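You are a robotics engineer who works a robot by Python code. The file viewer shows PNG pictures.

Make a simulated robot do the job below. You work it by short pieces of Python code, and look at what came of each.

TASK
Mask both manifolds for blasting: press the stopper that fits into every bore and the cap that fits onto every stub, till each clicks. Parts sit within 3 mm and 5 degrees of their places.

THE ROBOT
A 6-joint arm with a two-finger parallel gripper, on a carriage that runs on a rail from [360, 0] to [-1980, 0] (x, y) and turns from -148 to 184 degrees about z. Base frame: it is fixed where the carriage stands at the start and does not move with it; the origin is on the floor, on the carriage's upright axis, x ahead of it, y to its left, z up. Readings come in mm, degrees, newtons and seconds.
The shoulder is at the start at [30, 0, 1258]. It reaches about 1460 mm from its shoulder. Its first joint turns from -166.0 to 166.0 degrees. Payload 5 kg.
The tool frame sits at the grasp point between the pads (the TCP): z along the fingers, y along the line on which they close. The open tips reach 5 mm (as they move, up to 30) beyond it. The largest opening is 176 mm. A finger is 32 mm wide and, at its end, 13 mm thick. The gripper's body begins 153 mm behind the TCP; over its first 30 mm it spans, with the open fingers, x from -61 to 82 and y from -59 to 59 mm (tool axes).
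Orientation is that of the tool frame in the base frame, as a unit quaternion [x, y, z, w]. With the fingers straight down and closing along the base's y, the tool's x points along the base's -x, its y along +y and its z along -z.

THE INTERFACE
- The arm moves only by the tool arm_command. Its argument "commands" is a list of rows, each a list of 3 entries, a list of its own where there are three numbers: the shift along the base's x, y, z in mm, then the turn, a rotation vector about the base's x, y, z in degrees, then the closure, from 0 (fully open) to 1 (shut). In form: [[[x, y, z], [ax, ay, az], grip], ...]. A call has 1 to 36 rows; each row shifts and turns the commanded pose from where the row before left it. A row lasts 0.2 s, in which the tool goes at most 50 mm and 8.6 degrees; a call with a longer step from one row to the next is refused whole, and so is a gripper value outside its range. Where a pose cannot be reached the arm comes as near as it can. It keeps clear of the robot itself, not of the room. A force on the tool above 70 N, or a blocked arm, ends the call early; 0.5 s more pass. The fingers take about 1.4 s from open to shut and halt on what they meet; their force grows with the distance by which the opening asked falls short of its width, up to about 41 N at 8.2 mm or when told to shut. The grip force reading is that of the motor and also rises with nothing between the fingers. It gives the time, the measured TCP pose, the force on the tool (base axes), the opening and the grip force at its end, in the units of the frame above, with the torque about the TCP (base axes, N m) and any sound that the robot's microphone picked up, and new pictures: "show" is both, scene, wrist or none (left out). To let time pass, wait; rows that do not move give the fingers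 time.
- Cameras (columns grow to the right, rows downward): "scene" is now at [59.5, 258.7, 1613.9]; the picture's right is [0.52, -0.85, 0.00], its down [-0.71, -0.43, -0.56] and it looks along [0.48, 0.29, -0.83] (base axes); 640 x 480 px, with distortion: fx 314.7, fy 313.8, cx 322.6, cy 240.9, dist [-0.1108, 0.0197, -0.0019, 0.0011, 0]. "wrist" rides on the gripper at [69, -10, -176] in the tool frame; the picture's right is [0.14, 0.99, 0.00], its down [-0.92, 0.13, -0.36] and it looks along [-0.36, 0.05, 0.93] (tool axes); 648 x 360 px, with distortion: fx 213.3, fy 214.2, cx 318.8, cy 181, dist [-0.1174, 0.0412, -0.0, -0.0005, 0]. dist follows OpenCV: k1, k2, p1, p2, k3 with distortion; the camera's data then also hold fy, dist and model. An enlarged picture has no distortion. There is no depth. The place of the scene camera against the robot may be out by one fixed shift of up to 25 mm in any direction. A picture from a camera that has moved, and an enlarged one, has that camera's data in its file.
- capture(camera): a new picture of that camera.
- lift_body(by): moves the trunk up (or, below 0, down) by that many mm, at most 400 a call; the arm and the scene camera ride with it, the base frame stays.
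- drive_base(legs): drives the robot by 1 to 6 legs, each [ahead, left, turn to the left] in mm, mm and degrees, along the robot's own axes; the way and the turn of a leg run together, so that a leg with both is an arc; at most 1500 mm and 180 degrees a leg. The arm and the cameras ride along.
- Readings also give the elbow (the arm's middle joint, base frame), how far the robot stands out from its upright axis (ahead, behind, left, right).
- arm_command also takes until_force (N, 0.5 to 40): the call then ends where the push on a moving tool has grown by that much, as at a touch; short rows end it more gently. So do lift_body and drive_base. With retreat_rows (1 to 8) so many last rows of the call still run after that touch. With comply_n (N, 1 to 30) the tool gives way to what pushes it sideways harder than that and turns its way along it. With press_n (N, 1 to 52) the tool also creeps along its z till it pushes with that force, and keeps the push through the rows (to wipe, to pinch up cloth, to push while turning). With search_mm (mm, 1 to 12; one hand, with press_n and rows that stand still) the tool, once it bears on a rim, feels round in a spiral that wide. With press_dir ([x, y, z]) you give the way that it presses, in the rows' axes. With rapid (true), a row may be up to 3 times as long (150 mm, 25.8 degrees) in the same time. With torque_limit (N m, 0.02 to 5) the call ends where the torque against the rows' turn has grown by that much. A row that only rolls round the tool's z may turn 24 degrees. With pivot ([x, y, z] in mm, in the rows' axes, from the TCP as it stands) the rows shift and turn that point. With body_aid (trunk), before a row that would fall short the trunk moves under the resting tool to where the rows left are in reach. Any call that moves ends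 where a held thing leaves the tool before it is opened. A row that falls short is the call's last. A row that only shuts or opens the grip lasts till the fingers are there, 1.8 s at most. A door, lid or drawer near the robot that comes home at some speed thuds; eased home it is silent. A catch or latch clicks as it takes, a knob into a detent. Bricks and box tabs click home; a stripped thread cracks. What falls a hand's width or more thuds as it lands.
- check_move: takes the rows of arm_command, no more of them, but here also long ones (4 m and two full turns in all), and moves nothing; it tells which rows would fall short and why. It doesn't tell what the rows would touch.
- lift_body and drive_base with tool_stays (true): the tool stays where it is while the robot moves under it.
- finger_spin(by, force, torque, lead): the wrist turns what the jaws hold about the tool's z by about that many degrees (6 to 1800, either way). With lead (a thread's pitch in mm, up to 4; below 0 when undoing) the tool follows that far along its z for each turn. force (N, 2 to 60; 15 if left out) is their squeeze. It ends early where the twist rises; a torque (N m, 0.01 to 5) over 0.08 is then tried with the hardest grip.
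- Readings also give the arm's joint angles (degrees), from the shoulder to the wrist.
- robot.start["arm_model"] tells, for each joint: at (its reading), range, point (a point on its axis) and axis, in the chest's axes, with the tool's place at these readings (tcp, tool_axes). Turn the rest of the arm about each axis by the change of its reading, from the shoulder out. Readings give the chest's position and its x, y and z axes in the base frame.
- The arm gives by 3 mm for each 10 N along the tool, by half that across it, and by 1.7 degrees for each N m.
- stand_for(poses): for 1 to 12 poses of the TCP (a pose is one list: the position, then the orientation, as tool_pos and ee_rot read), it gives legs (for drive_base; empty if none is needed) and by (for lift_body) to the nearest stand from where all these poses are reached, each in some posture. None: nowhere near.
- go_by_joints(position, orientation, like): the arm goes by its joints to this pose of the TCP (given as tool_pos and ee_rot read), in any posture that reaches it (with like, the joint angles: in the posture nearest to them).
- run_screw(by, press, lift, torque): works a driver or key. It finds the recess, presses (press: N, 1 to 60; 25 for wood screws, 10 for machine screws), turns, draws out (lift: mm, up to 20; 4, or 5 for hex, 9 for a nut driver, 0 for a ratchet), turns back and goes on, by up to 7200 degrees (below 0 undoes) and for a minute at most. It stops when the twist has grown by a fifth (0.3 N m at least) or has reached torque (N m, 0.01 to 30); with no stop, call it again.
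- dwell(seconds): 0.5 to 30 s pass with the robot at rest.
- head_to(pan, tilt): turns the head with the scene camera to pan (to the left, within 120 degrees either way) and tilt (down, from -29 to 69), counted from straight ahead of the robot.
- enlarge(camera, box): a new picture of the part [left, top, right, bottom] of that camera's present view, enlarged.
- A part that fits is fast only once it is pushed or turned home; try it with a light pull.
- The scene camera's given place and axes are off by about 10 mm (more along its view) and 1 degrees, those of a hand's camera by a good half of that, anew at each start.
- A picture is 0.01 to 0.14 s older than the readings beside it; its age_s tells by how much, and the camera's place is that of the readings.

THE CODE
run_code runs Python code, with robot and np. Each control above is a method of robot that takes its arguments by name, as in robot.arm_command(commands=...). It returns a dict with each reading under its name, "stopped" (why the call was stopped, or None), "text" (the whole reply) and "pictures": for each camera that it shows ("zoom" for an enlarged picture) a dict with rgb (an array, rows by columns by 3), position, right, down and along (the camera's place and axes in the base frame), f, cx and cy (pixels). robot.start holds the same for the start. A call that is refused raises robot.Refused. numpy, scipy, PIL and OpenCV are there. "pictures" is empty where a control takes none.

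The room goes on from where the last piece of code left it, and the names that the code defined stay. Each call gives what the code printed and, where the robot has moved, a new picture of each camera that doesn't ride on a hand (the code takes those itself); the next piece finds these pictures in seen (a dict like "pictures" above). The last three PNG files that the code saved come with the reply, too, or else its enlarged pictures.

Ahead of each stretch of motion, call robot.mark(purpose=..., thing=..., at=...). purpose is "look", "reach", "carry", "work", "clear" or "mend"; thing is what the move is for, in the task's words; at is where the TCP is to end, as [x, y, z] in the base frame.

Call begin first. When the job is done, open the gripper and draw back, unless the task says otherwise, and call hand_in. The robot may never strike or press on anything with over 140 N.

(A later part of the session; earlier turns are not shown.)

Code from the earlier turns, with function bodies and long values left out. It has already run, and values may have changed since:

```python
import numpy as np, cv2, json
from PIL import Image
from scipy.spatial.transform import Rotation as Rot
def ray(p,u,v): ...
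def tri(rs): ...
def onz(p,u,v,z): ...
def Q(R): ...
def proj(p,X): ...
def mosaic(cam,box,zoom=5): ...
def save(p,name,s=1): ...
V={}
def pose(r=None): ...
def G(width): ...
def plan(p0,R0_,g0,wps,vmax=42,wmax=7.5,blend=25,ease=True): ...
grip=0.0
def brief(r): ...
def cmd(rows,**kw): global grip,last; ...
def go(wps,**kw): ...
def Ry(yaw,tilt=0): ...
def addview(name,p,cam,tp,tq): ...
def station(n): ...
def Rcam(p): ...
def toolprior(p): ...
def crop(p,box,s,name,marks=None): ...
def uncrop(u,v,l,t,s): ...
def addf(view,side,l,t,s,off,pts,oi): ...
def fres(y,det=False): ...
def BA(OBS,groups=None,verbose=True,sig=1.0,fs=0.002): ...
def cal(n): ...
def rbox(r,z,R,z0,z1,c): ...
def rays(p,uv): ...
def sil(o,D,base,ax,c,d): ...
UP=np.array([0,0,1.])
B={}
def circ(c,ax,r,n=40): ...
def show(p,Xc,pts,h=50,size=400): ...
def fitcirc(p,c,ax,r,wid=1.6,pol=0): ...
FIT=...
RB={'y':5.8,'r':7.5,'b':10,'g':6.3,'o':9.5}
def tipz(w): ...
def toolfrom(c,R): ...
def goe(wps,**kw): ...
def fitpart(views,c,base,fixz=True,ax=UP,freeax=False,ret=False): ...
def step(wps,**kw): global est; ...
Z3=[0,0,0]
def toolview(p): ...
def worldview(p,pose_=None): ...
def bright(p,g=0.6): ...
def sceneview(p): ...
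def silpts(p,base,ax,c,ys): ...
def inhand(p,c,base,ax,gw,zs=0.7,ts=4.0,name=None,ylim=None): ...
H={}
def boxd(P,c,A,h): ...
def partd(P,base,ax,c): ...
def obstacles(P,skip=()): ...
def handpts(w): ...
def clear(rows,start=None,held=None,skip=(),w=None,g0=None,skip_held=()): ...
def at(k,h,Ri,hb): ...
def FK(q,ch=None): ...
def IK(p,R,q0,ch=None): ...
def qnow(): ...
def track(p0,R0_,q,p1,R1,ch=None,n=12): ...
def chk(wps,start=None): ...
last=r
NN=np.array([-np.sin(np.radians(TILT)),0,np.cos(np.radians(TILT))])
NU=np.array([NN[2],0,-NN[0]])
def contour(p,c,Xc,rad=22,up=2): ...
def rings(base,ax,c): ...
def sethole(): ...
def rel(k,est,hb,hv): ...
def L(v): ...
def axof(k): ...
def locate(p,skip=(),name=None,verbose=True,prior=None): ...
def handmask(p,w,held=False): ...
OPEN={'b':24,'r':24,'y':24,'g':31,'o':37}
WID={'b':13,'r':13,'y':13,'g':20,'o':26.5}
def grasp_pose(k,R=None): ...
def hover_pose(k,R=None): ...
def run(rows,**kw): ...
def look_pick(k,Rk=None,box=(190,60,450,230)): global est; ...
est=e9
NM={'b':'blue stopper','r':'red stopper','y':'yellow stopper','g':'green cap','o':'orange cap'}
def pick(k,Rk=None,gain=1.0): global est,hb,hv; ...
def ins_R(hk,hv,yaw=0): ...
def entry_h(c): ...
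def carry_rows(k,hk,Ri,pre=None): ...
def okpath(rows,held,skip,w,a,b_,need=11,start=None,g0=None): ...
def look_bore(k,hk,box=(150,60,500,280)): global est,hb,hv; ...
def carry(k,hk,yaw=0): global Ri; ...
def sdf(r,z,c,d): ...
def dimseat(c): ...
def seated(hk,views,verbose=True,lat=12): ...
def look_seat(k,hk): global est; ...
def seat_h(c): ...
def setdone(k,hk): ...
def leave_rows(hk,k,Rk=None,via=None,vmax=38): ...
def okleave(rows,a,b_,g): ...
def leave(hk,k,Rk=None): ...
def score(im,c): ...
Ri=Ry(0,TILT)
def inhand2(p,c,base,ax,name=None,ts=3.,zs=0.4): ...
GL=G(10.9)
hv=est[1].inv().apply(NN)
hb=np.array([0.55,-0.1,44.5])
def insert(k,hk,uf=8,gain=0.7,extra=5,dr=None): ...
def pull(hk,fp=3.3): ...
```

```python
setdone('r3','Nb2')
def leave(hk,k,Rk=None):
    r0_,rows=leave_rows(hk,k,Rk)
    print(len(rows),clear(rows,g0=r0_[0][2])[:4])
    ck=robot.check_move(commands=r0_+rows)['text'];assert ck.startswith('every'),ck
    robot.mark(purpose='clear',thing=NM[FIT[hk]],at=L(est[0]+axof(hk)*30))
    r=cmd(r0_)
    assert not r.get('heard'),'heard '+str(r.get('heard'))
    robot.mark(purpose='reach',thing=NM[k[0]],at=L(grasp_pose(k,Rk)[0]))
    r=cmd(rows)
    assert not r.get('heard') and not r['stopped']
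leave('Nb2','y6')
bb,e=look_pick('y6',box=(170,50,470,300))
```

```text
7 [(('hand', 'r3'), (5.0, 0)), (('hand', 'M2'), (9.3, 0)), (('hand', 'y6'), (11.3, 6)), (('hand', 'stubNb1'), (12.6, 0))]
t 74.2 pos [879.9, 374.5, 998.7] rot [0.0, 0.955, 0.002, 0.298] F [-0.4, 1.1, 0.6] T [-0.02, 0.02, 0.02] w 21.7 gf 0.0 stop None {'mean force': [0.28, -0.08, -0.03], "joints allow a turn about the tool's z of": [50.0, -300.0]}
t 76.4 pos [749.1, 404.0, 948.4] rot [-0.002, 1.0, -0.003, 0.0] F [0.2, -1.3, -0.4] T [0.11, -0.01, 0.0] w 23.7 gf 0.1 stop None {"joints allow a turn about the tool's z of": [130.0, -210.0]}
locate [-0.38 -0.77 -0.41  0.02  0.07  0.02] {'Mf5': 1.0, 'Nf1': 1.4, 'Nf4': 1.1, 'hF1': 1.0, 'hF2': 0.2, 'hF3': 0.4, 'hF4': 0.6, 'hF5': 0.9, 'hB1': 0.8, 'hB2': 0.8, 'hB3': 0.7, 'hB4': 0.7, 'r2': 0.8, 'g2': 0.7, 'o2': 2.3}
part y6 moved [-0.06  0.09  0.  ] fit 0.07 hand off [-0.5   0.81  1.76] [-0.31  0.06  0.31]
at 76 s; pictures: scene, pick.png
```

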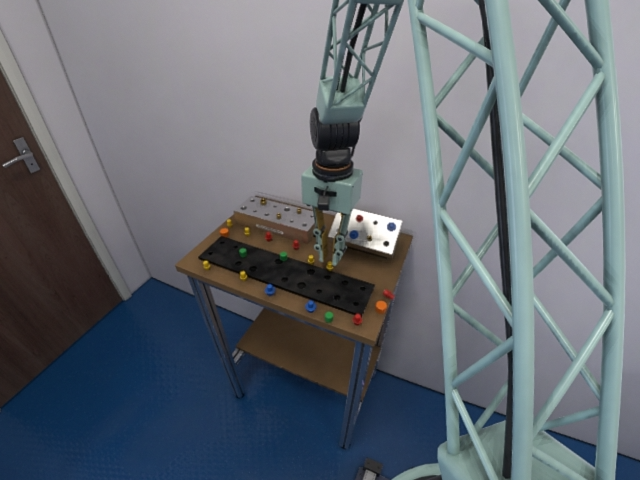

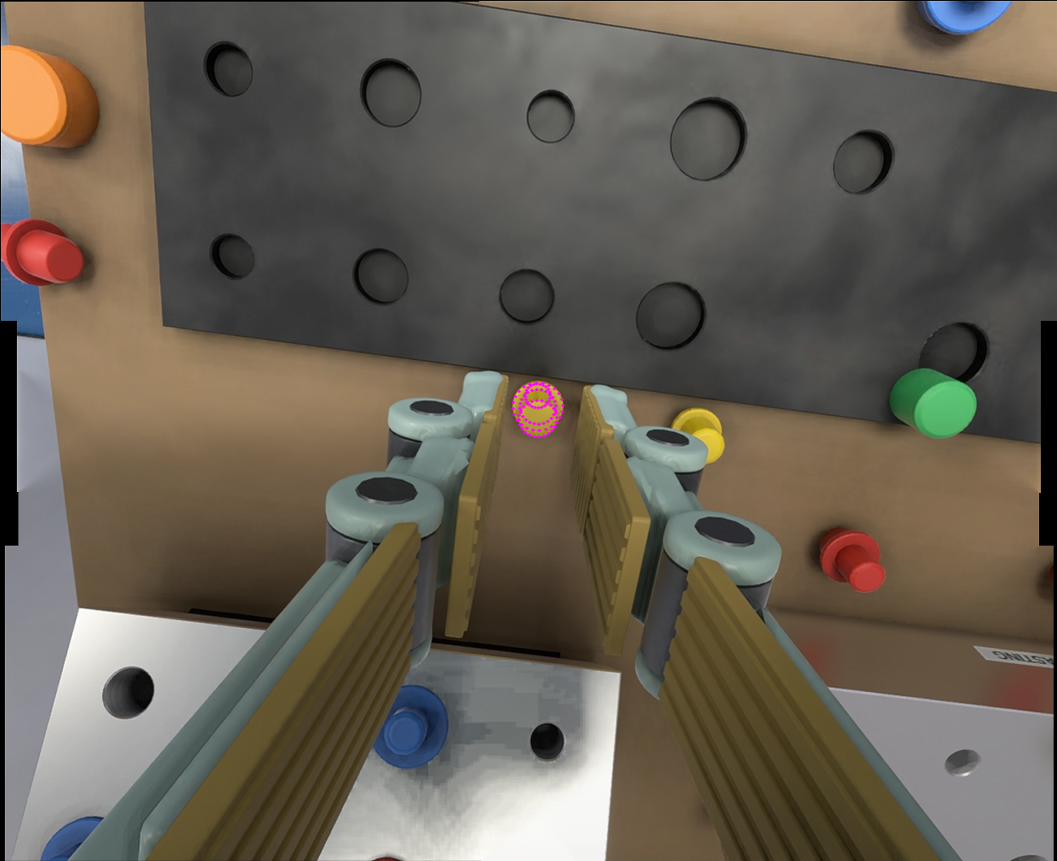

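```python
SQ={'b':2.0,'r':1.9,'y':1.8,'g':2.2,'o':2.2}
def pick(k,Rk=None,gain=0.7):
    global est,hb,hv
    c=k[0];pg,Rg=grasp_pose(k,Rk);ph,_=hover_pose(k,Rk)
    d=(pg-ph)-np.array([gain,gain,0.85])*(est[0]-ph);dr=gain*(Rg*est[1].inv()).as_rotvec(degrees=True)
    g=G(OPEN[c]);robot.mark(purpose='reach',thing=NM[c],at=L(pg));dz=d[2];gl=G(WID[c]-0.1-SQ[c])
    rows=[[L([d[0],d[1],dz*0.35]),L(dr),g],[L([0,0,dz*0.4]),Z3,g],[L([0,0,dz*0.18]),Z3,g],[L([0,0,dz*0.07]),Z3,g],[Z3,Z3,gl]]
    r=run(rows)
    p=mosaic('wrist',[170,50,470,230],4);V['g'+k]=p
    est=locate(p,skip=(k,));print('hand off',est[0]-pg,(est[1]*Rg.inv()).as_rotvec(degrees=True))
    b0=est[1].inv().apply(B[k]-est[0]);v0=est[1].inv().apply(UP);print('expected',b0)
    b0[1]=0;V['z'+k]=mosaic('wrist',[270,135,378,195],6)
    hb,hv=inhand(V['z'+k],c,b0,v0,r['grip_width'],zs=0.4,ts=1.5,name='grip.png')
    assert abs(r['grip_width']-WID[c])<1.5 and r['gripper_force']>3,'grip'
    assert np.linalg.norm(hb-b0)<1.2,'in-hand pose differs'
    return r
def carry(k,hk,yaw=0):
    global Ri
    Ri=ins_R(hk,hv,yaw);rows=[[a,b,grip] for a,b,_ in carry_rows(k,hk,Ri)]
    print(len(rows),clear(rows,held=(hb,hv,k[0]),skip=(k,),w=WID[k[0]])[:4])
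    robot.mark(purpose='carry',thing=NM[k[0]],at=L(H[hk]+axof(hk)*(entry_h(k[0])+4)-Ri.apply(hb)))
    r=run(rows);print(r['joint angles'])
    assert not r.get('heard') and not r['stopped']
    return look_bore(k,hk)
def look_bore(k,hk,box=(150,60,500,280)):
    global est,hb,hv
    c=k[0];p=mosaic('wrist',list(box),4);V['h'+k]=p
    est=locate(p,skip=(k,hk));V['hw'+k]=worldview(p,est)
    z=mosaic('wrist',[270,135,378,195],6)
    try: b_,v_=inhand(z,c,hb,hv,last['grip_width'],zs=0.3,ts=1.0)
    except Exception as e_: print(e_);b_,v_=hb,hv
    q=bright(worldview(z,est));ax=axof(hk)
    pts=np.vstack([rings(est[0]+est[1].apply(hb),est[1].apply(hv),c),circ(H[hk],ax,RB[c]+0.6,70)])
    cen=est[0]+est[1].apply(hb+hv*12)
    a=np.hstack([show(q,cen,None,120,480),show(q,cen,pts,120,480)])
    w_=np.array(Image.fromarray(p['rgb']).resize((int(p['rgb'].shape[1]*480/p['rgb'].shape[0]),480),Image.LANCZOS))
    save(np.hstack([a,w_]),'held.png')
    print('rel',*rel(hk,est,hb,hv),' refit',*rel(hk,est,b_,v_))
    return b_,v_
r=pick('y6')
fit_=carry('y6','Nb3')
```

```text
t 77.9 pos [748.5, 402.8, 923.3] rot [0.002, 1.0, -0.002, -0.002] F [0.5, -0.2, 0.6] T [0.02, 0.03, 0.0] w 12.5 gf 7.1 stop None {"joints allow a turn about the tool's z of": [130.0, -210.0]}
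locate [ 0.24 -0.04  0.   -0.03  0.03  0.03] {'hF1': 1.0, 'hF2': 0.7, 'hF3': 0.3, 'hF4': 0.7, 'hF5': 1.0, 'hB1': 1.0, 'hB2': 0.7, 'hB3': 0.7, 'hB4': 0.7, 'r2': 0.8, 'y5': 0.9, 'g2': 0.6}
hand off [-0.08 -0.36 -0.74] [-0.23  0.24 -0.17]
expected [-0.26  0.53 44.26]
inhand d [ 0.02  0.03 -0.03  0.38  0.02] n 45 med 0.1 base [-0.11  0.03 44.23] tilt -0.1
8 [(('held', 'table'), (5.0, 0)), (('held', 'mat'), (5.6, 0)), (('held', 'M2'), (6.4, 7)), (('hand', 'mat'), (12.1, 0))]
t 80.2 pos [869.0, 326.9, 1011.7] rot [-0.004, 0.954, 0.0, 0.299] F [-0.3, 0.5, 0.3] T [-0.02, 0.01, -0.04] w 12.5 gf 6.9 stop None {"joints allow a turn about the tool's z of": [40.0, -310.0]}
[9.5, 22.4, 0.0, 132.9, -103.9, 19.7, 134.5]
locate [-0.41 -0.44 -0.31  0.   -0.    0.01] {'Mf6': 1.3, 'Mb6': 1.1, 'Nf1': 1.1, 'Nf4': 0.7}
inhand d [-7.53  0.24 -0.02  0.09 -0.19] n 16 med 0.12 base [-7.6   0.33 44.21] tilt -0.2
rel [0.89 1.5  5.24] [ 0.17 -0.35]  refit [8.38 1.86 5.26] [ 0.27 -0.54]
at 80 s; pictures: scene, grip.png, held.png
```

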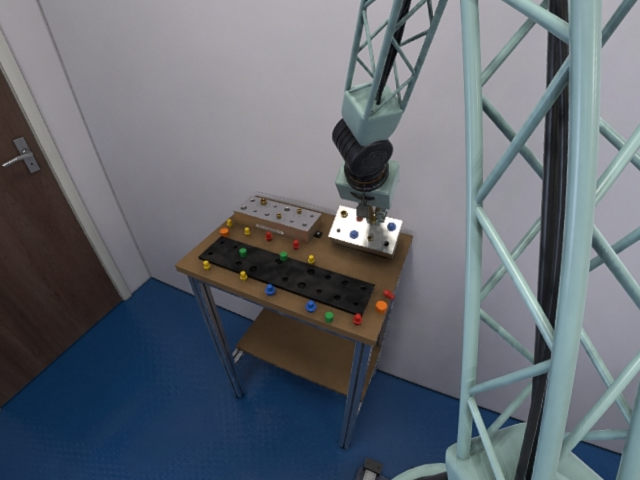

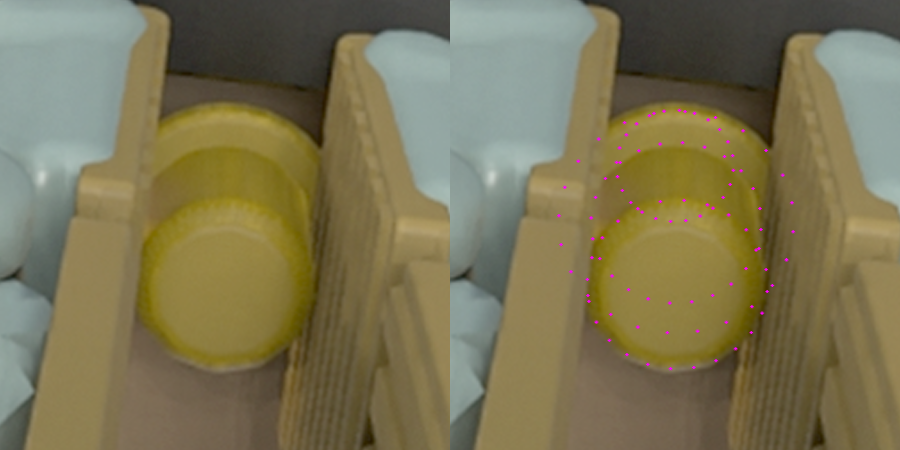

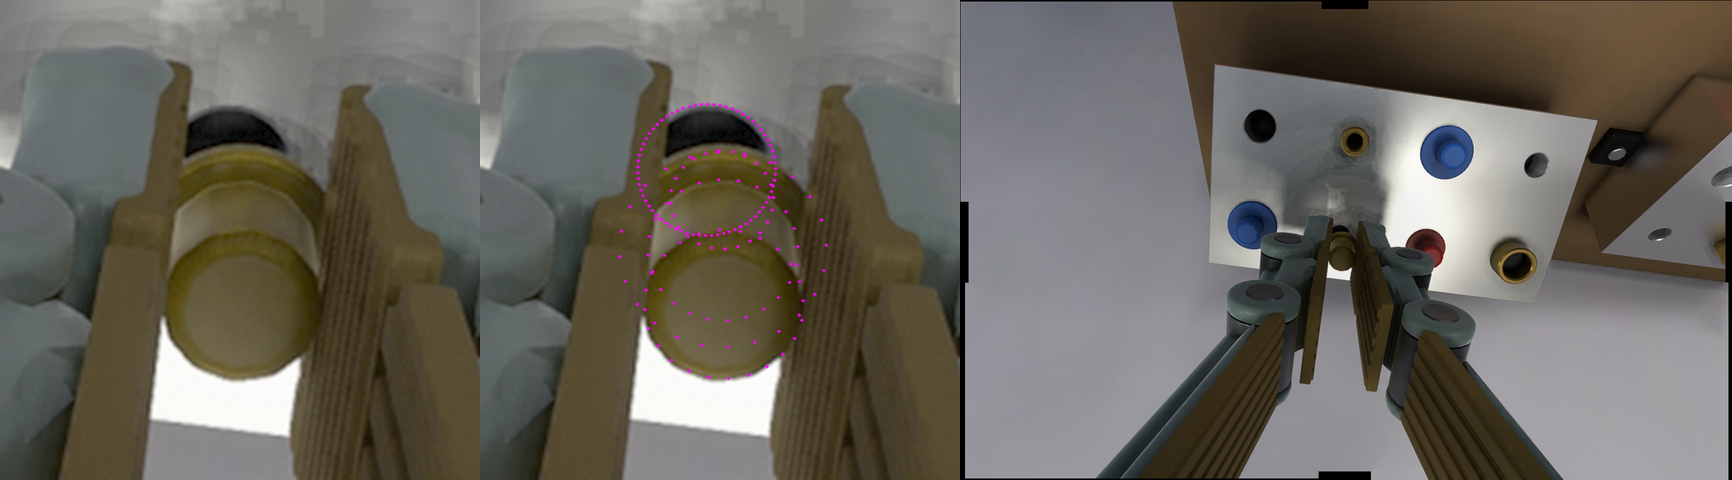

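```python
def pull(hk,fp=2.7):
    ax=axof(hk);f0=float(np.array(last['wrist_force'])@ax);d=float(np.clip((f0+fp)*0.3,0.6,1.6));g=grip
    r=cmd([[L(ax*d),Z3,g],[Z3,Z3,g]])
    f=float(np.array(r['wrist_force'])@ax);print('   pull',round(d,1),'mm',round(f,1),'N',r.get('heard'));return f,r
def press(k,hk,**kw):
    r=insert(k,hk,**kw)
    if r.get('heard')!='snap': print('NO CLEAN SNAP');look_seat(k,hk);return False
    f,r=pull(hk);look_seat(k,hk)
    return not r.get('heard')
ok=press('y6','Nb3',uf=8,gain=0.75);print(ok)
```

```text
t 82.1 pos [878.2, 325.8, 997.6] rot [-0.003, 0.953, 0.0, 0.302] F [1.3, 4.7, -1.0] T [0.04, 0.0, 0.08] w 12.5 gf 6.7 stop stopped in row 7: the force on the tool changed by as much as was asked; the commanded pose now lies on the row's line, as far along as the tool got {"joints allow a turn about the tool's z of": [30.0, -310.0], 'heard': 'snap', 'stopped in row 7': "the force on the tool changed by as much as was asked; the commanded pose now lies on the row's line, as far along as the tool got"}
   at [  0.34   0.75 -11.49] [-0.23 -0.31] axial F -1.6 of 10 rows
t 82.6 pos [878.2, 325.8, 997.6] rot [-0.004, 0.953, 0.001, 0.302] F [4.2, 5.0, -5.3] T [0.07, -0.01, 0.08] w 12.5 gf 7.0 stop None {"joints allow a turn about the tool's z of": [30.0, -310.0]}
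   pull 0.6 mm -6.7 N None
locate [-0.61 -0.65  0.08 -0.04  0.03  0.02] {'Mb6': 0.4, 'Nf1': 1.1, 'Nf4': 0.8, 'b2': 0.3}
seat [ -0.18   0.42 -11.71] [-0.15 -0.29]
True
at 83 s; pictures: scene, seat.png
```

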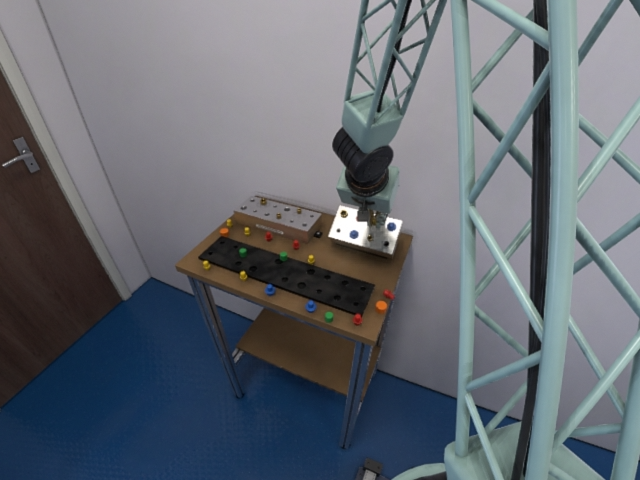

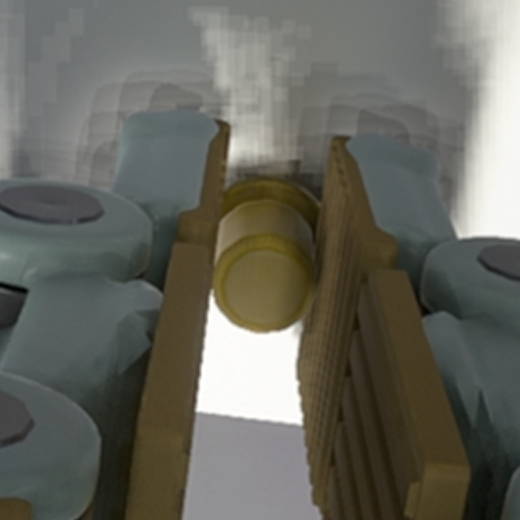

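```python
def fetch(prev,k,hk,Rk=None,box=(170,50,470,280),yaw=0):
    leave(prev,k,Rk)
    bb,e=look_pick(k,Rk,box=box)
    assert np.linalg.norm(bb-B[k])<1.2 and e<0.3,'part is not where expected'
    B[k]=bb
    pick(k,Rk)
    return carry(k,hk,yaw)
setdone('y6','Nb3')
fit_=fetch('Nb3','y5','Nf1')
```

```text
8 [(('hand', 'y6'), (4.7, 0)), (('hand', 'M2'), (10.4, 0)), (('hand', 'y5'), (11.3, 7)), (('hand', 'r3'), (12.7, 1))]
t 83.8 pos [878.2, 326.0, 997.7] rot [-0.001, 0.954, -0.001, 0.301] F [-0.9, 0.0, 0.2] T [0.03, -0.03, 0.05] w 22.4 gf 0.1 stop None {'mean force': [0.25, 0.35, -0.03], "joints allow a turn about the tool's z of": [30.0, -310.0]}
t 86.6 pos [749.9, 460.6, 945.6] rot [0.004, 1.0, -0.002, 0.002] F [-0.5, 0.3, 0.7] T [0.04, -0.03, -0.04] w 23.2 gf 0.0 stop None {"joints allow a turn about the tool's z of": [130.0, -210.0]}
locate [-0.32 -1.14 -0.36 -0.01  0.01  0.01] {'hF1': 1.0, 'hF2': 1.0, 'hF3': 0.2, 'hF4': 0.5, 'hF5': 0.2, 'hF7': 1.5, 'hB1': 1.7, 'hB2': 0.9, 'hB3': 0.8, 'hB4': 0.9, 'r1': 1.0, 'g2': 0.3}
part y5 moved [-0.08  0.1   0.  ] fit 0.08 hand off [-1.2  -1.13 -0.46] [-0.2  -0.18 -0.37]
t 89.2 pos [751.6, 460.6, 925.3] rot [-0.001, 1.0, -0.002, 0.001] F [0.6, -0.4, -0.2] T [0.02, 0.04, -0.03] w 13.1 gf 4.9 stop None {"joints allow a turn about the tool's z of": [130.0, -210.0]}
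locate [-0.05 -0.6  -0.29  0.02 -0.05  0.01] {'hF2': 1.4, 'hF3': 0.4, 'hF4': 0.6, 'hF5': 0.6, 'hF7': 1.4, 'hB1': 1.7, 'hB2': 0.9, 'hB3': 0.8, 'hB4': 0.7, 'r1': 1.1, 'g2': 0.4}
hand off [ 0.08 -0.89 -0.04] [-0.24 -0.08  0.15]
expected [ 0.14  1.07 44.95]
inhand d [ 0.13  0.11  0.    0.04 -0.02] n 49 med 0.09 base [ 0.28  0.11 44.96] tilt -0.1
7 [(('held', 'table'), (5.5, 0)), (('held', 'M2'), (6.4, 6)), (('held', 'mat'), (7.5, 0)), (('hand', 'mat'), (13.1, 0))]
t 91.3 pos [826.6, 422.4, 984.7] rot [0.001, 0.954, 0.0, 0.298] F [-0.3, -0.5, -0.5] T [0.0, -0.05, -0.01] w 13.1 gf 5.1 stop None {"joints allow a turn about the tool's z of": [30.0, -310.0]}
[-1.2, 26.4, 0.0, 130.3, -95.4, 24.3, 136.4]
locate [-0.4  -1.35  0.04  0.04 -0.02  0.03] {'Mf5': 1.4, 'Mf6': 1.2, 'Mb6': 1.0, 'Nf4': 1.3, 'b1': 0.2, 'b2': 0.3, 'r2': 1.0, 'y6': 3.2}
inhand d [-7.81  0.37 -0.02 -0.32 -0.34] n 29 med 0.22 base [-7.64  0.61 44.93] tilt 0.2
rel [ 1.17 -0.04  5.74] [ 0.28 -0.31]  refit [9.09 0.45 5.74] [-0.04 -0.66]
at 91 s; pictures: scene, pick.png, grip.png, held.png
```

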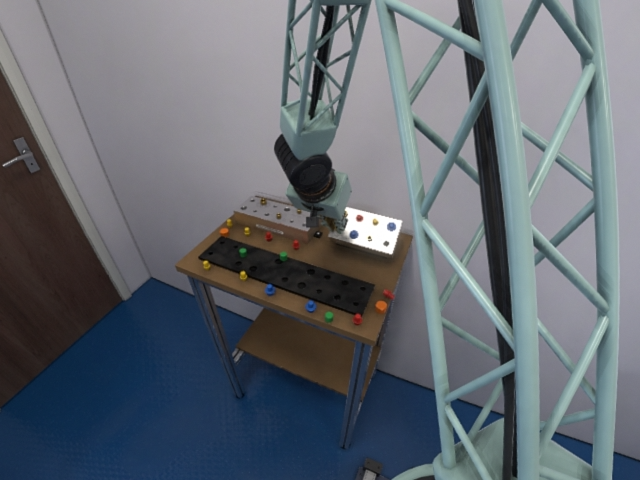

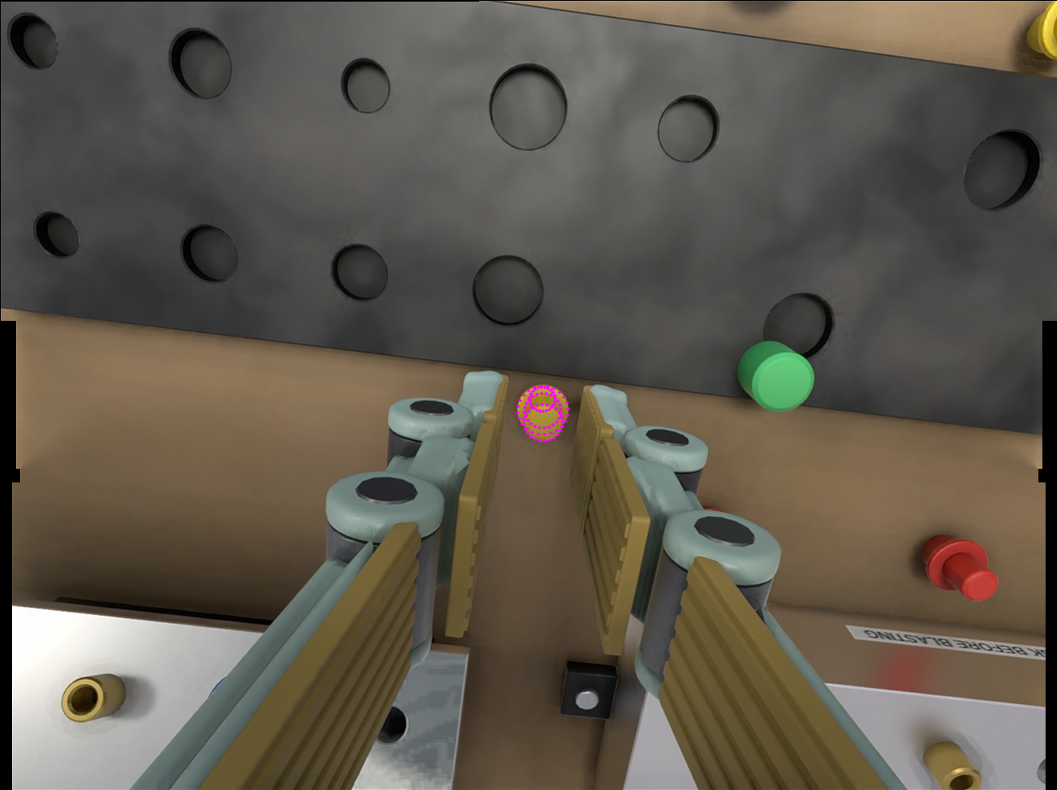

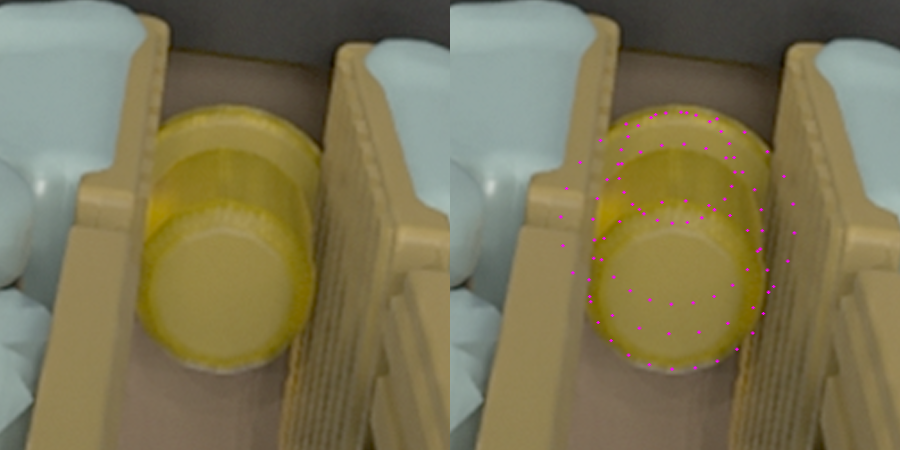

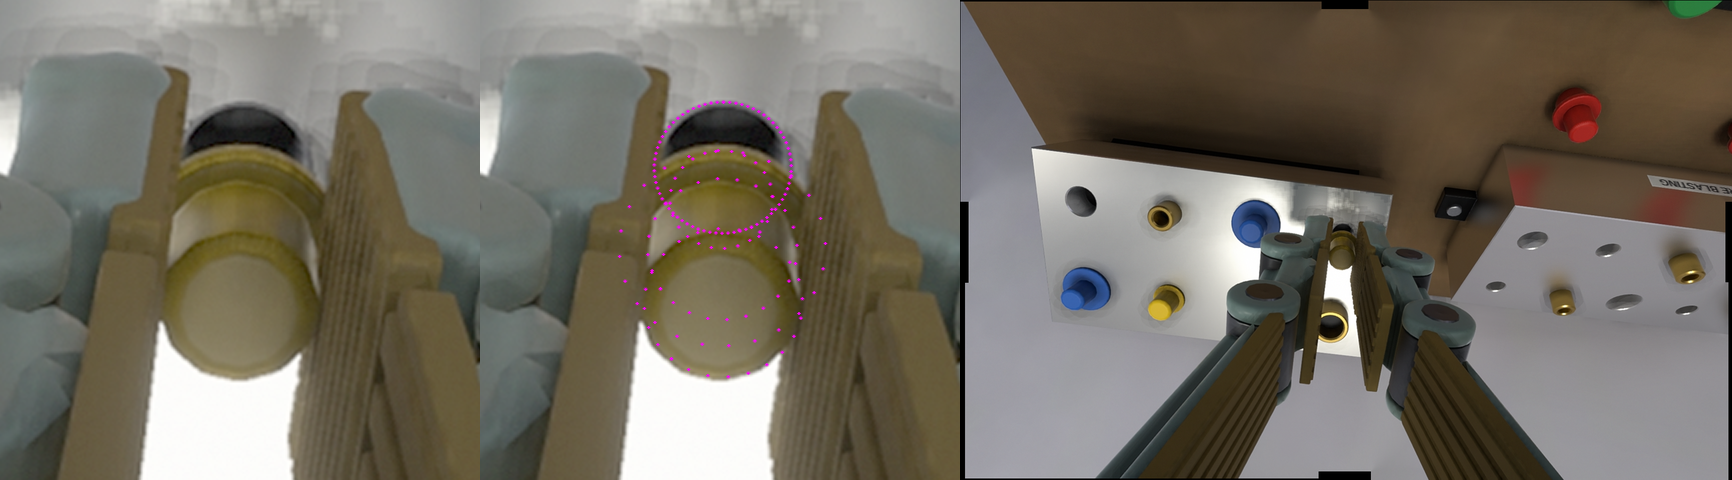

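```python
ok=press('y5','Nf1',uf=8,gain=0.7);assert ok
setdone('y5','Nf1')
fit_=fetch('Nf1','r2','Mf6')
```

```text
t 94.0 pos [836.0, 422.1, 966.8] rot [0.0, 0.954, -0.003, 0.3] F [-0.3, 0.9, 1.7] T [-0.16, 0.33, -0.11] w 13.1 gf 5.1 stop stopped in row 10: the force on the tool changed by as much as was asked; the commanded pose now lies on the row's line, as far along as the tool got {"joints allow a turn about the tool's z of": [30.0, -310.0], 'heard': 'snap', 'stopped in row 10': "the force on the tool changed by as much as was asked; the commanded pose now lies on the row's line, as far along as the tool got"}
   at [ -0.5    0.72 -13.39] [0.01 0.08] axial F 1.6 of 10 rows
t 94.5 pos [836.1, 422.2, 967.0] rot [0.002, 0.955, -0.005, 0.295] F [-1.3, 1.4, -2.5] T [0.05, -0.01, 0.08] w 13.1 gf 5.5 stop None {"joints allow a turn about the tool's z of": [30.0, -310.0]}
   pull 1.3 mm -1.3 N None
locate [-0.45 -0.74 -0.04 -0.05 -0.    0.08] {'Mf5': 1.2, 'Mf6': 1.1, 'Mb6': 1.1, 'Nf4': 1.5, 'b1': 1.8, 'r2': 1.1, 'y6': 2.4}
seat [ -0.71   0.19 -13.6 ] [0.53 0.44]
7 [(('hand', 'y5'), (4.7, 0)), (('hand', 'M2'), (7.8, 0)), (('hand', 'r2'), (11.3, 6)), (('hand', 'b1'), (12.3, 0))]
t 95.4 pos [837.0, 422.9, 966.6] rot [0.002, 0.954, -0.003, 0.3] F [0.2, 0.0, -0.6] T [0.01, -0.02, 0.02] w 21.6 gf 0.1 stop None {'mean force': [0.26, 0.04, -1.13], "joints allow a turn about the tool's z of": [30.0, -310.0]}
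t 97.7 pos [794.8, 531.5, 948.8] rot [0.0, 1.0, 0.001, 0.003] F [-0.9, 0.0, 0.0] T [0.0, 0.03, 0.0] w 23.6 gf 0.1 stop None {"joints allow a turn about the tool's z of": [130.0, -210.0]}
locate [-0.04 -0.72 -1.03 -0.04  0.01  0.02] {'Mf2': 1.3, 'Mf3': 1.2, 'Mf6': 1.6, 'Mb6': 1.2, 'hF8': 1.2, 'hB3': 1.3, 'hB4': 1.1, 'r1': 1.0, 'y2': 1.3, 'y5': 2.7, 'g1': 0.3, 'g2': 0.8}
part r2 moved [ 0.13 -0.04  0.  ] fit 0.11 hand off [ 0.67 -1.41  1.55] [ 0.04 -0.36  0.  ]
t 99.2 pos [791.9, 532.6, 922.8] rot [0.0, 1.0, 0.002, 0.003] F [-0.3, 0.1, -0.5] T [-0.04, 0.02, -0.01] w 13.1 gf 7.7 stop None {"joints allow a turn about the tool's z of": [130.0, -210.0]}
locate [ 0.51 -0.38  0.16 -0.02 -0.   -0.  ] {'hB3': 1.1, 'hB4': 1.0, 'r1': 0.8, 'g1': 0.4, 'g2': 0.4}
hand off [-1.15  0.82 -0.73] [ 0.19 -0.32  0.  ]
expected [-0.9  -0.96 44.28]
inhand d [ 0.11 -0.09 -0.06  1.58  0.05] n 50 med 0.07 base [-0.24 -0.1  44.2 ] tilt -1.9
6 [(('held', 'table'), (4.5, 0)), (('held', 'M1'), (6.3, 5)), (('hand', 'M1'), (18.7, 1)), (('hand', 'table'), (19.8, 0))]
t 100.8 pos [853.7, 530.2, 977.3] rot [0.0, 1.0, 0.002, 0.014] F [-0.5, -0.4, 0.0] T [-0.01, 0.04, -0.01] w 13.1 gf 6.8 stop None {"joints allow a turn about the tool's z of": [130.0, -210.0]}
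[4.1, 35.8, 0.0, 99.2, -1.5, 43.6, 41.8]
locate [ 0.1   0.17  0.04 -0.08  0.06 -0.04] {'Mf2': 0.7, 'Mf3': 1.0, 'Mb1': 0.9, 'Mb3': 0.9, 'Mb6': 0.8, 'b1': 0.4, 'r1': 0.8, 'r3': 0.7, 'y2': 1.6, 'y5': 2.3}
inhand d [ 0.14 -0.06 -0.02  0.36  0.04] n 51 med 0.06 base [ 0.03 -0.18 44.18] tilt -2.3
rel [ 1.71 -1.03  3.94] [0.22 0.14]  refit [ 1.44 -1.11  3.95] [0.58 0.19]
at 101 s; pictures: scene, pick.png, grip.png, held.png
```

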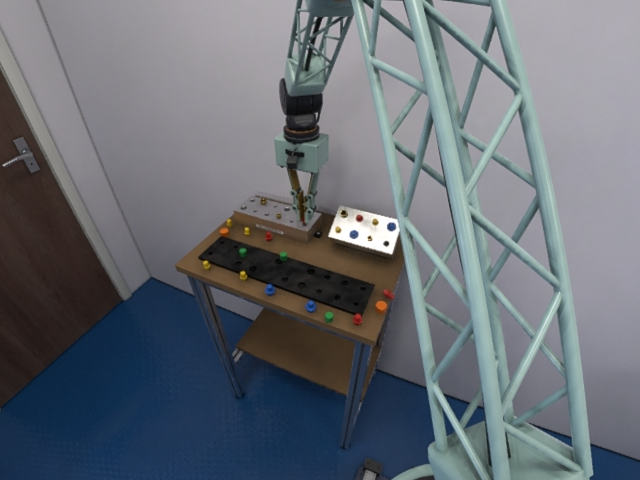

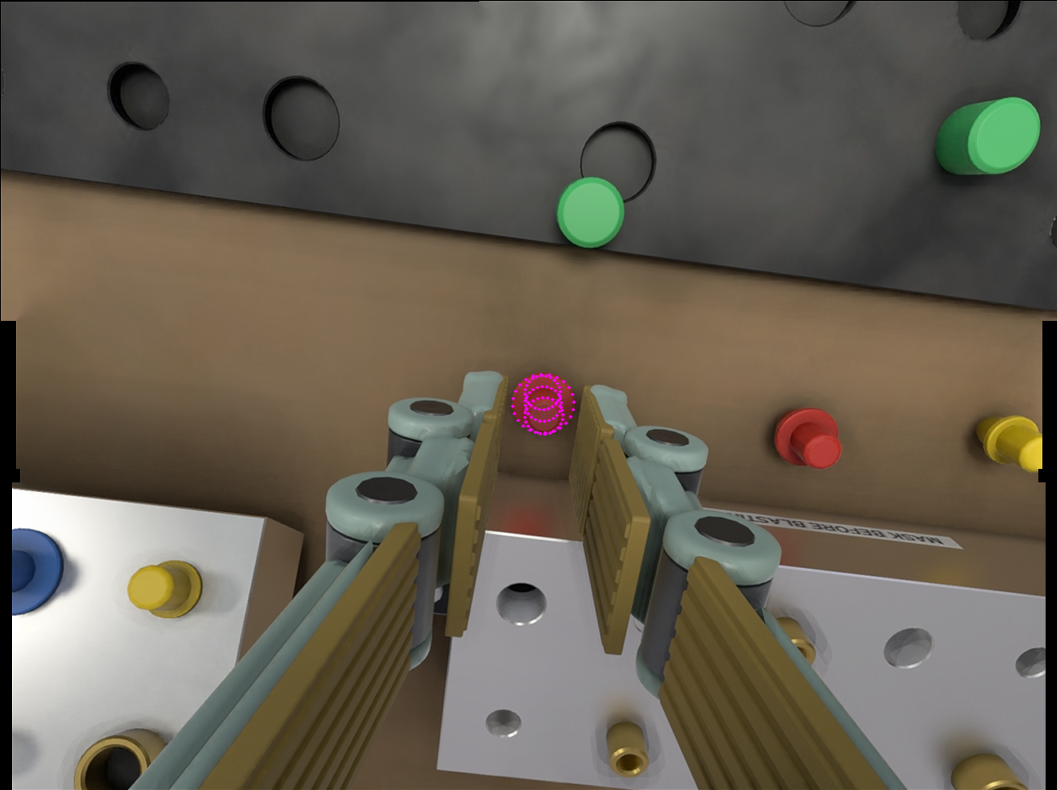

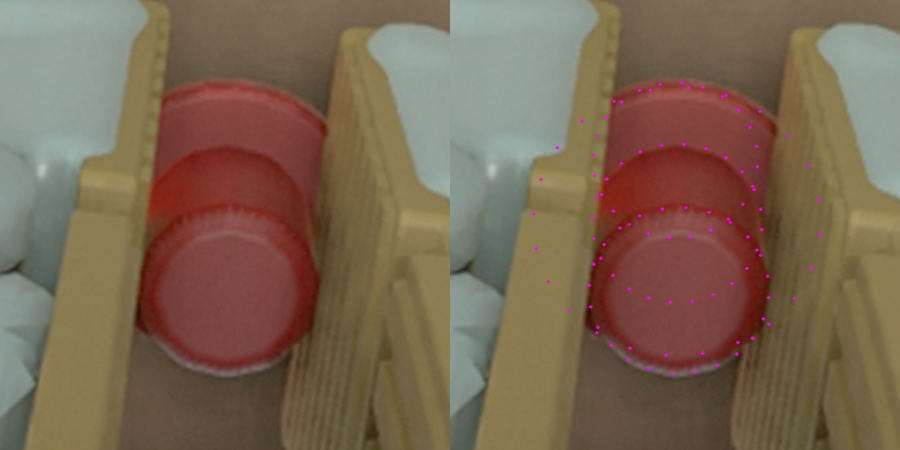

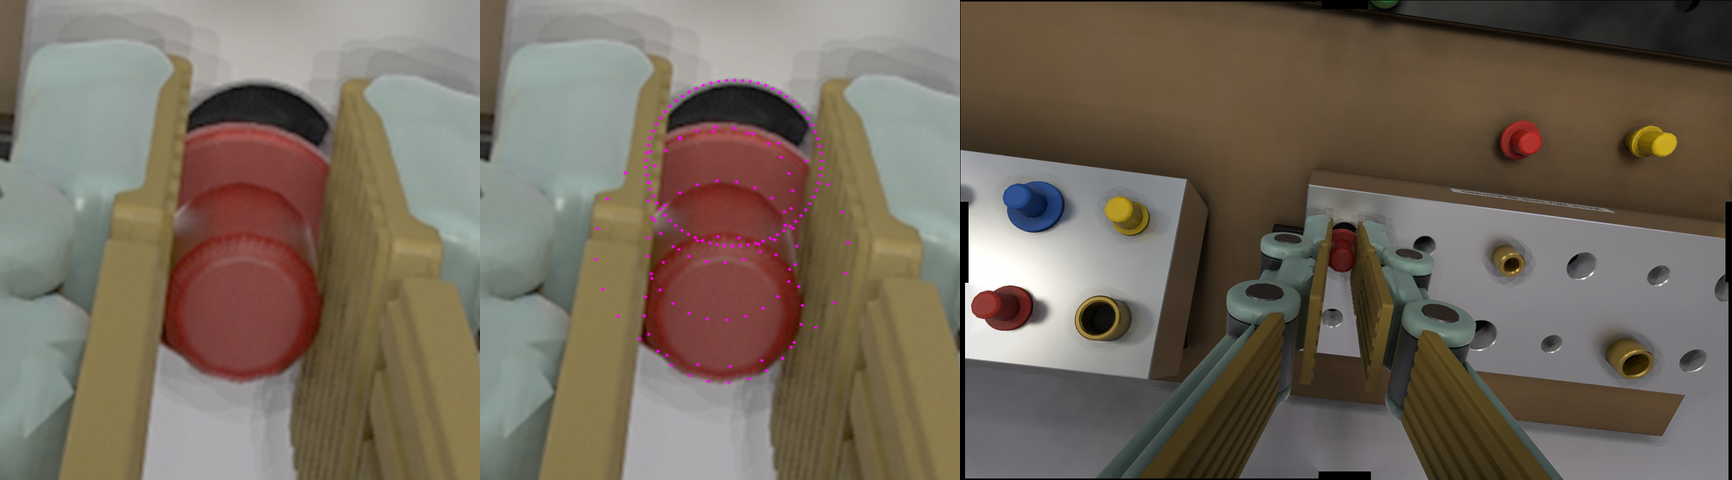

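```python
for hk in ('Nf1','Nf2','Nb2'): seated(hk,[V['hwr2']],lat=50)
for hk in ('Nb3','Nb4'): seated(hk,[V['hwy5']],lat=50)
hb=np.array([-0.75,-0.05,44.28]);hv=np.array([-0.008,0,-1.]);print(rel('Mf6',est,hb,hv))
ok=press('r2','Mf6',uf=8,gain=0.75);print(ok)
```

```text
Nf1 up,u,y [-0.34  0.   -0.  ] med 0.13
Nf2 up,u,y [-0.49 -0.    0.  ] med 0.18
Nb2 up,u,y [-0.  0.  0.] med 0.17
Nb3 up,u,y [0.3 0.  0. ] med 0.36
Nb4 up,u,y [-0.16  0.    0.  ] med 0.19
(array([ 2.23, -0.98,  3.88]), array([-1.22, -0.09]))
t 103.3 pos [851.9, 532.1, 961.8] rot [0.0, 1.0, 0.004, 0.011] F [1.3, -1.0, 0.7] T [-0.01, -0.03, 0.0] w 13.1 gf 7.5 stop stopped in row 10: the force on the tool changed by as much as was asked; the commanded pose now lies on the row's line, as far along as the tool got {"joints allow a turn about the tool's z of": [130.0, -210.0], 'heard': 'snap', 'stopped in row 10': "the force on the tool changed by as much as was asked; the commanded pose now lies on the row's line, as far along as the tool got"}
   at [  0.24   0.57 -11.09] [-0.8  -0.46] axial F 0.7 of 10 rows
t 103.7 pos [851.9, 532.1, 961.8] rot [0.0, 1.0, 0.002, 0.011] F [0.8, -2.8, -1.7] T [-0.04, -0.06, 0.0] w 13.1 gf 6.7 stop None {"joints allow a turn about the tool's z of": [130.0, -210.0]}
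   pull 1.0 mm -1.7 N None
locate [-0.15 -0.42 -0.24 -0.04  0.   -0.01] {'Mf2': 1.1, 'Mf3': 1.0, 'Mb3': 1.0, 'Mb6': 1.0, 'r1': 0.8, 'y2': 1.7, 'y5': 2.3}
seat [  0.33   0.46 -11.31] [-0.83 -0.2 ]
True
at 104 s; pictures: scene, seat.png
```

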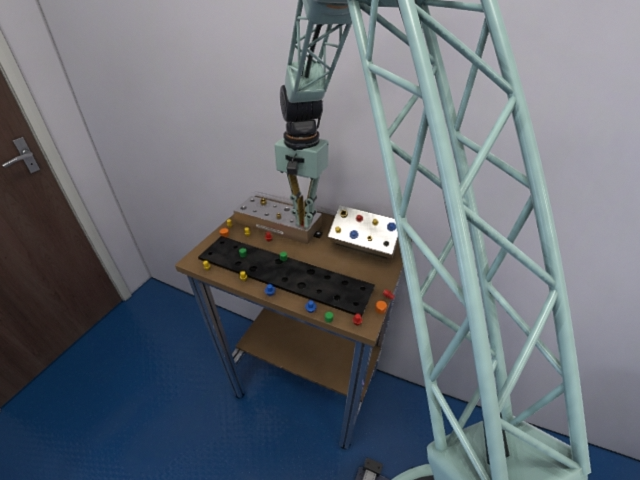

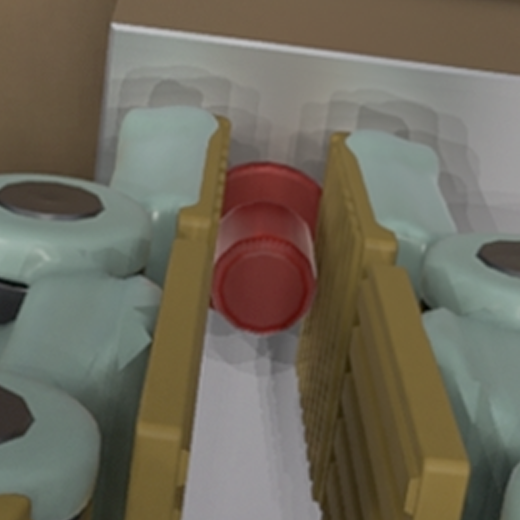

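```python
def pick(k,Rk=None,gain=0.65):
    global est,hb,hv
    c=k[0];pg,Rg=grasp_pose(k,Rk);ph,_=hover_pose(k,Rk)
    d=(pg-ph)-np.array([gain,gain,0.7])*(est[0]-ph);dr=gain*(Rg*est[1].inv()).as_rotvec(degrees=True)
    g=G(OPEN[c]);robot.mark(purpose='reach',thing=NM[c],at=L(pg));dz=d[2];gl=G(WID[c]-0.1-SQ[c])
    rows=[[L([d[0],d[1],dz*0.35]),L(dr),g],[L([0,0,dz*0.4]),Z3,g],[L([0,0,dz*0.18]),Z3,g],[L([0,0,dz*0.07]),Z3,g],[Z3,Z3,gl]]
    r=run(rows)
    p=mosaic('wrist',[170,50,470,230],4);V['g'+k]=p
    est=locate(p,skip=(k,));print('hand off',est[0]-pg,(est[1]*Rg.inv()).as_rotvec(degrees=True))
    b0=est[1].inv().apply(B[k]-est[0]);v0=est[1].inv().apply(UP);print('expected',b0)
    b0[1]=0;v0[1]=0;v0/=np.linalg.norm(v0);V['z'+k]=mosaic('wrist',[270,135,378,195],6)
    b_,v_=inhand(V['z'+k],c,b0,v0,r['grip_width'],zs=0.4,ts=1.5,name='grip.png')
    hb,hv=b0,v0
    assert abs(r['grip_width']-WID[c])<1.5 and r['gripper_force']>3,'grip'
    assert np.linalg.norm(b_+v_*20-b0-v0*20)<0.8 and np.linalg.norm(v_-v0)<0.05,'in-hand pose differs'
    return r
def pull(hk,fp=3.6):
    ax=axof(hk);f0=float(np.array(last['wrist_force'])@ax);d=float(np.clip((f0+fp)*0.3,0.7,1.8));g=grip
    r=cmd([[L(ax*d),Z3,g],[Z3,Z3,g]])
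    f=float(np.array(r['wrist_force'])@ax);print('   pull',round(d,1),'mm',round(f,1),'N',r.get('heard'));return f,r
def brief(r):
    print('t',r['time'],r['tool_pos'],'F',r['wrist_force'],'T',r['torque'],'w',r['grip_width'],'gf',r['gripper_force'],(r['stopped'] or '')[:60],'HEARD '+str(r['heard']) if r.get('heard') else '',[k for k in r if 'reach' in k or 'short' in k or 'left the' in k])
SQ.update(y=2.0,r=2.0)
setdone('r2','Mf6')
fit_=fetch('Mf6','r1','Mb1')
```

```text
6 [(('hand', 'r2'), (4.6, 0)), (('hand', 'M1'), (9.2, 0)), (('hand', 'r1'), (11.3, 5)), (('hand', 'stubMf4'), (18.5, 3))]
t 104.3 [849.8, 532.7, 963.2] F [0.2, 0.0, -0.6] T [0.01, 0.01, 0.01] w 22.4 gf 0.0   []
t 106.0 [794.3, 627.2, 945.7] F [0.6, -0.9, 0.2] T [0.01, 0.02, 0.01] w 23.0 gf 0.1   []
locate [-0.53 -0.04 -1.15  0.06 -0.1  -0.02] {'Mf1': 1.3, 'Mb3': 1.2, 'Mb4': 0.8, 'hF10': 1.3, 'hB9': 0.8, 'hB10': 1.5, 'r2': 0.9, 'y1': 1.5, 'y2': 0.6, 'g1': 0.4, 'g2': 1.1, 'o1': 0.7}
part r1 moved [ 0.07 -0.1   0.  ] fit 0.11 hand off [ 0.32 -0.31 -0.85] [-0.03 -0.18 -0.01]
t 108.3 [793.0, 628.2, 924.6] F [0.1, -0.1, 0.4] T [-0.02, 0.02, -0.01] w 12.9 gf 8.4   []
locate [ 0.04 -0.16 -0.65 -0.02  0.   -0.02] {'hB9': 1.0, 'hB10': 1.5, 'y1': 1.8, 'y2': 0.7, 'g1': 0.3, 'g2': 1.4, 'o1': 0.5}
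hand off [-1.14  0.41  0.29] [-0.05  0.45 -0.02]
expected [-1.49 -0.37 45.28]
inhand d [ 0.08 -0.03 -0.03  0.78  0.02] n 46 med 0.04 base [-1.14 -0.04 45.25] tilt -0.3
9 [(('held', 'table'), (4.7, 0)), (('held', 'M1'), (6.3, 8)), (('held', 'stubMb2'), (14.9, 6)), (('hand', 'M1'), (16.8, 1))]
t 110.6 [904.8, 758.2, 979.8] F [-0.3, -0.3, -0.5] T [0.03, -0.05, -0.01] w 12.9 gf 8.9   []
[-3.5, 52.3, 0.0, 63.0, 0.3, 64.8, 48.2]
locate [ 0.47 -0.24 -0.58  0.04  0.02  0.04] {'Mf1': 0.8, 'Mf2': 0.9, 'Mf3': 0.9, 'Mf5': 1.0, 'Mb3': 1.1, 'Mb4': 0.7, 'y1': 0.7}
inhand d [ 0.22 -0.09 -0.04  0.75  0.07] n 49 med 0.1 base [-1.01 -0.11 45.24] tilt -0.3
rel [1.45 1.25 5.48] [-0.22 -0.15]  refit [0.97 1.14 5.52] [ 0.52 -0.08]
at 111 s; pictures: scene, pick.png, grip.png, held.png
```

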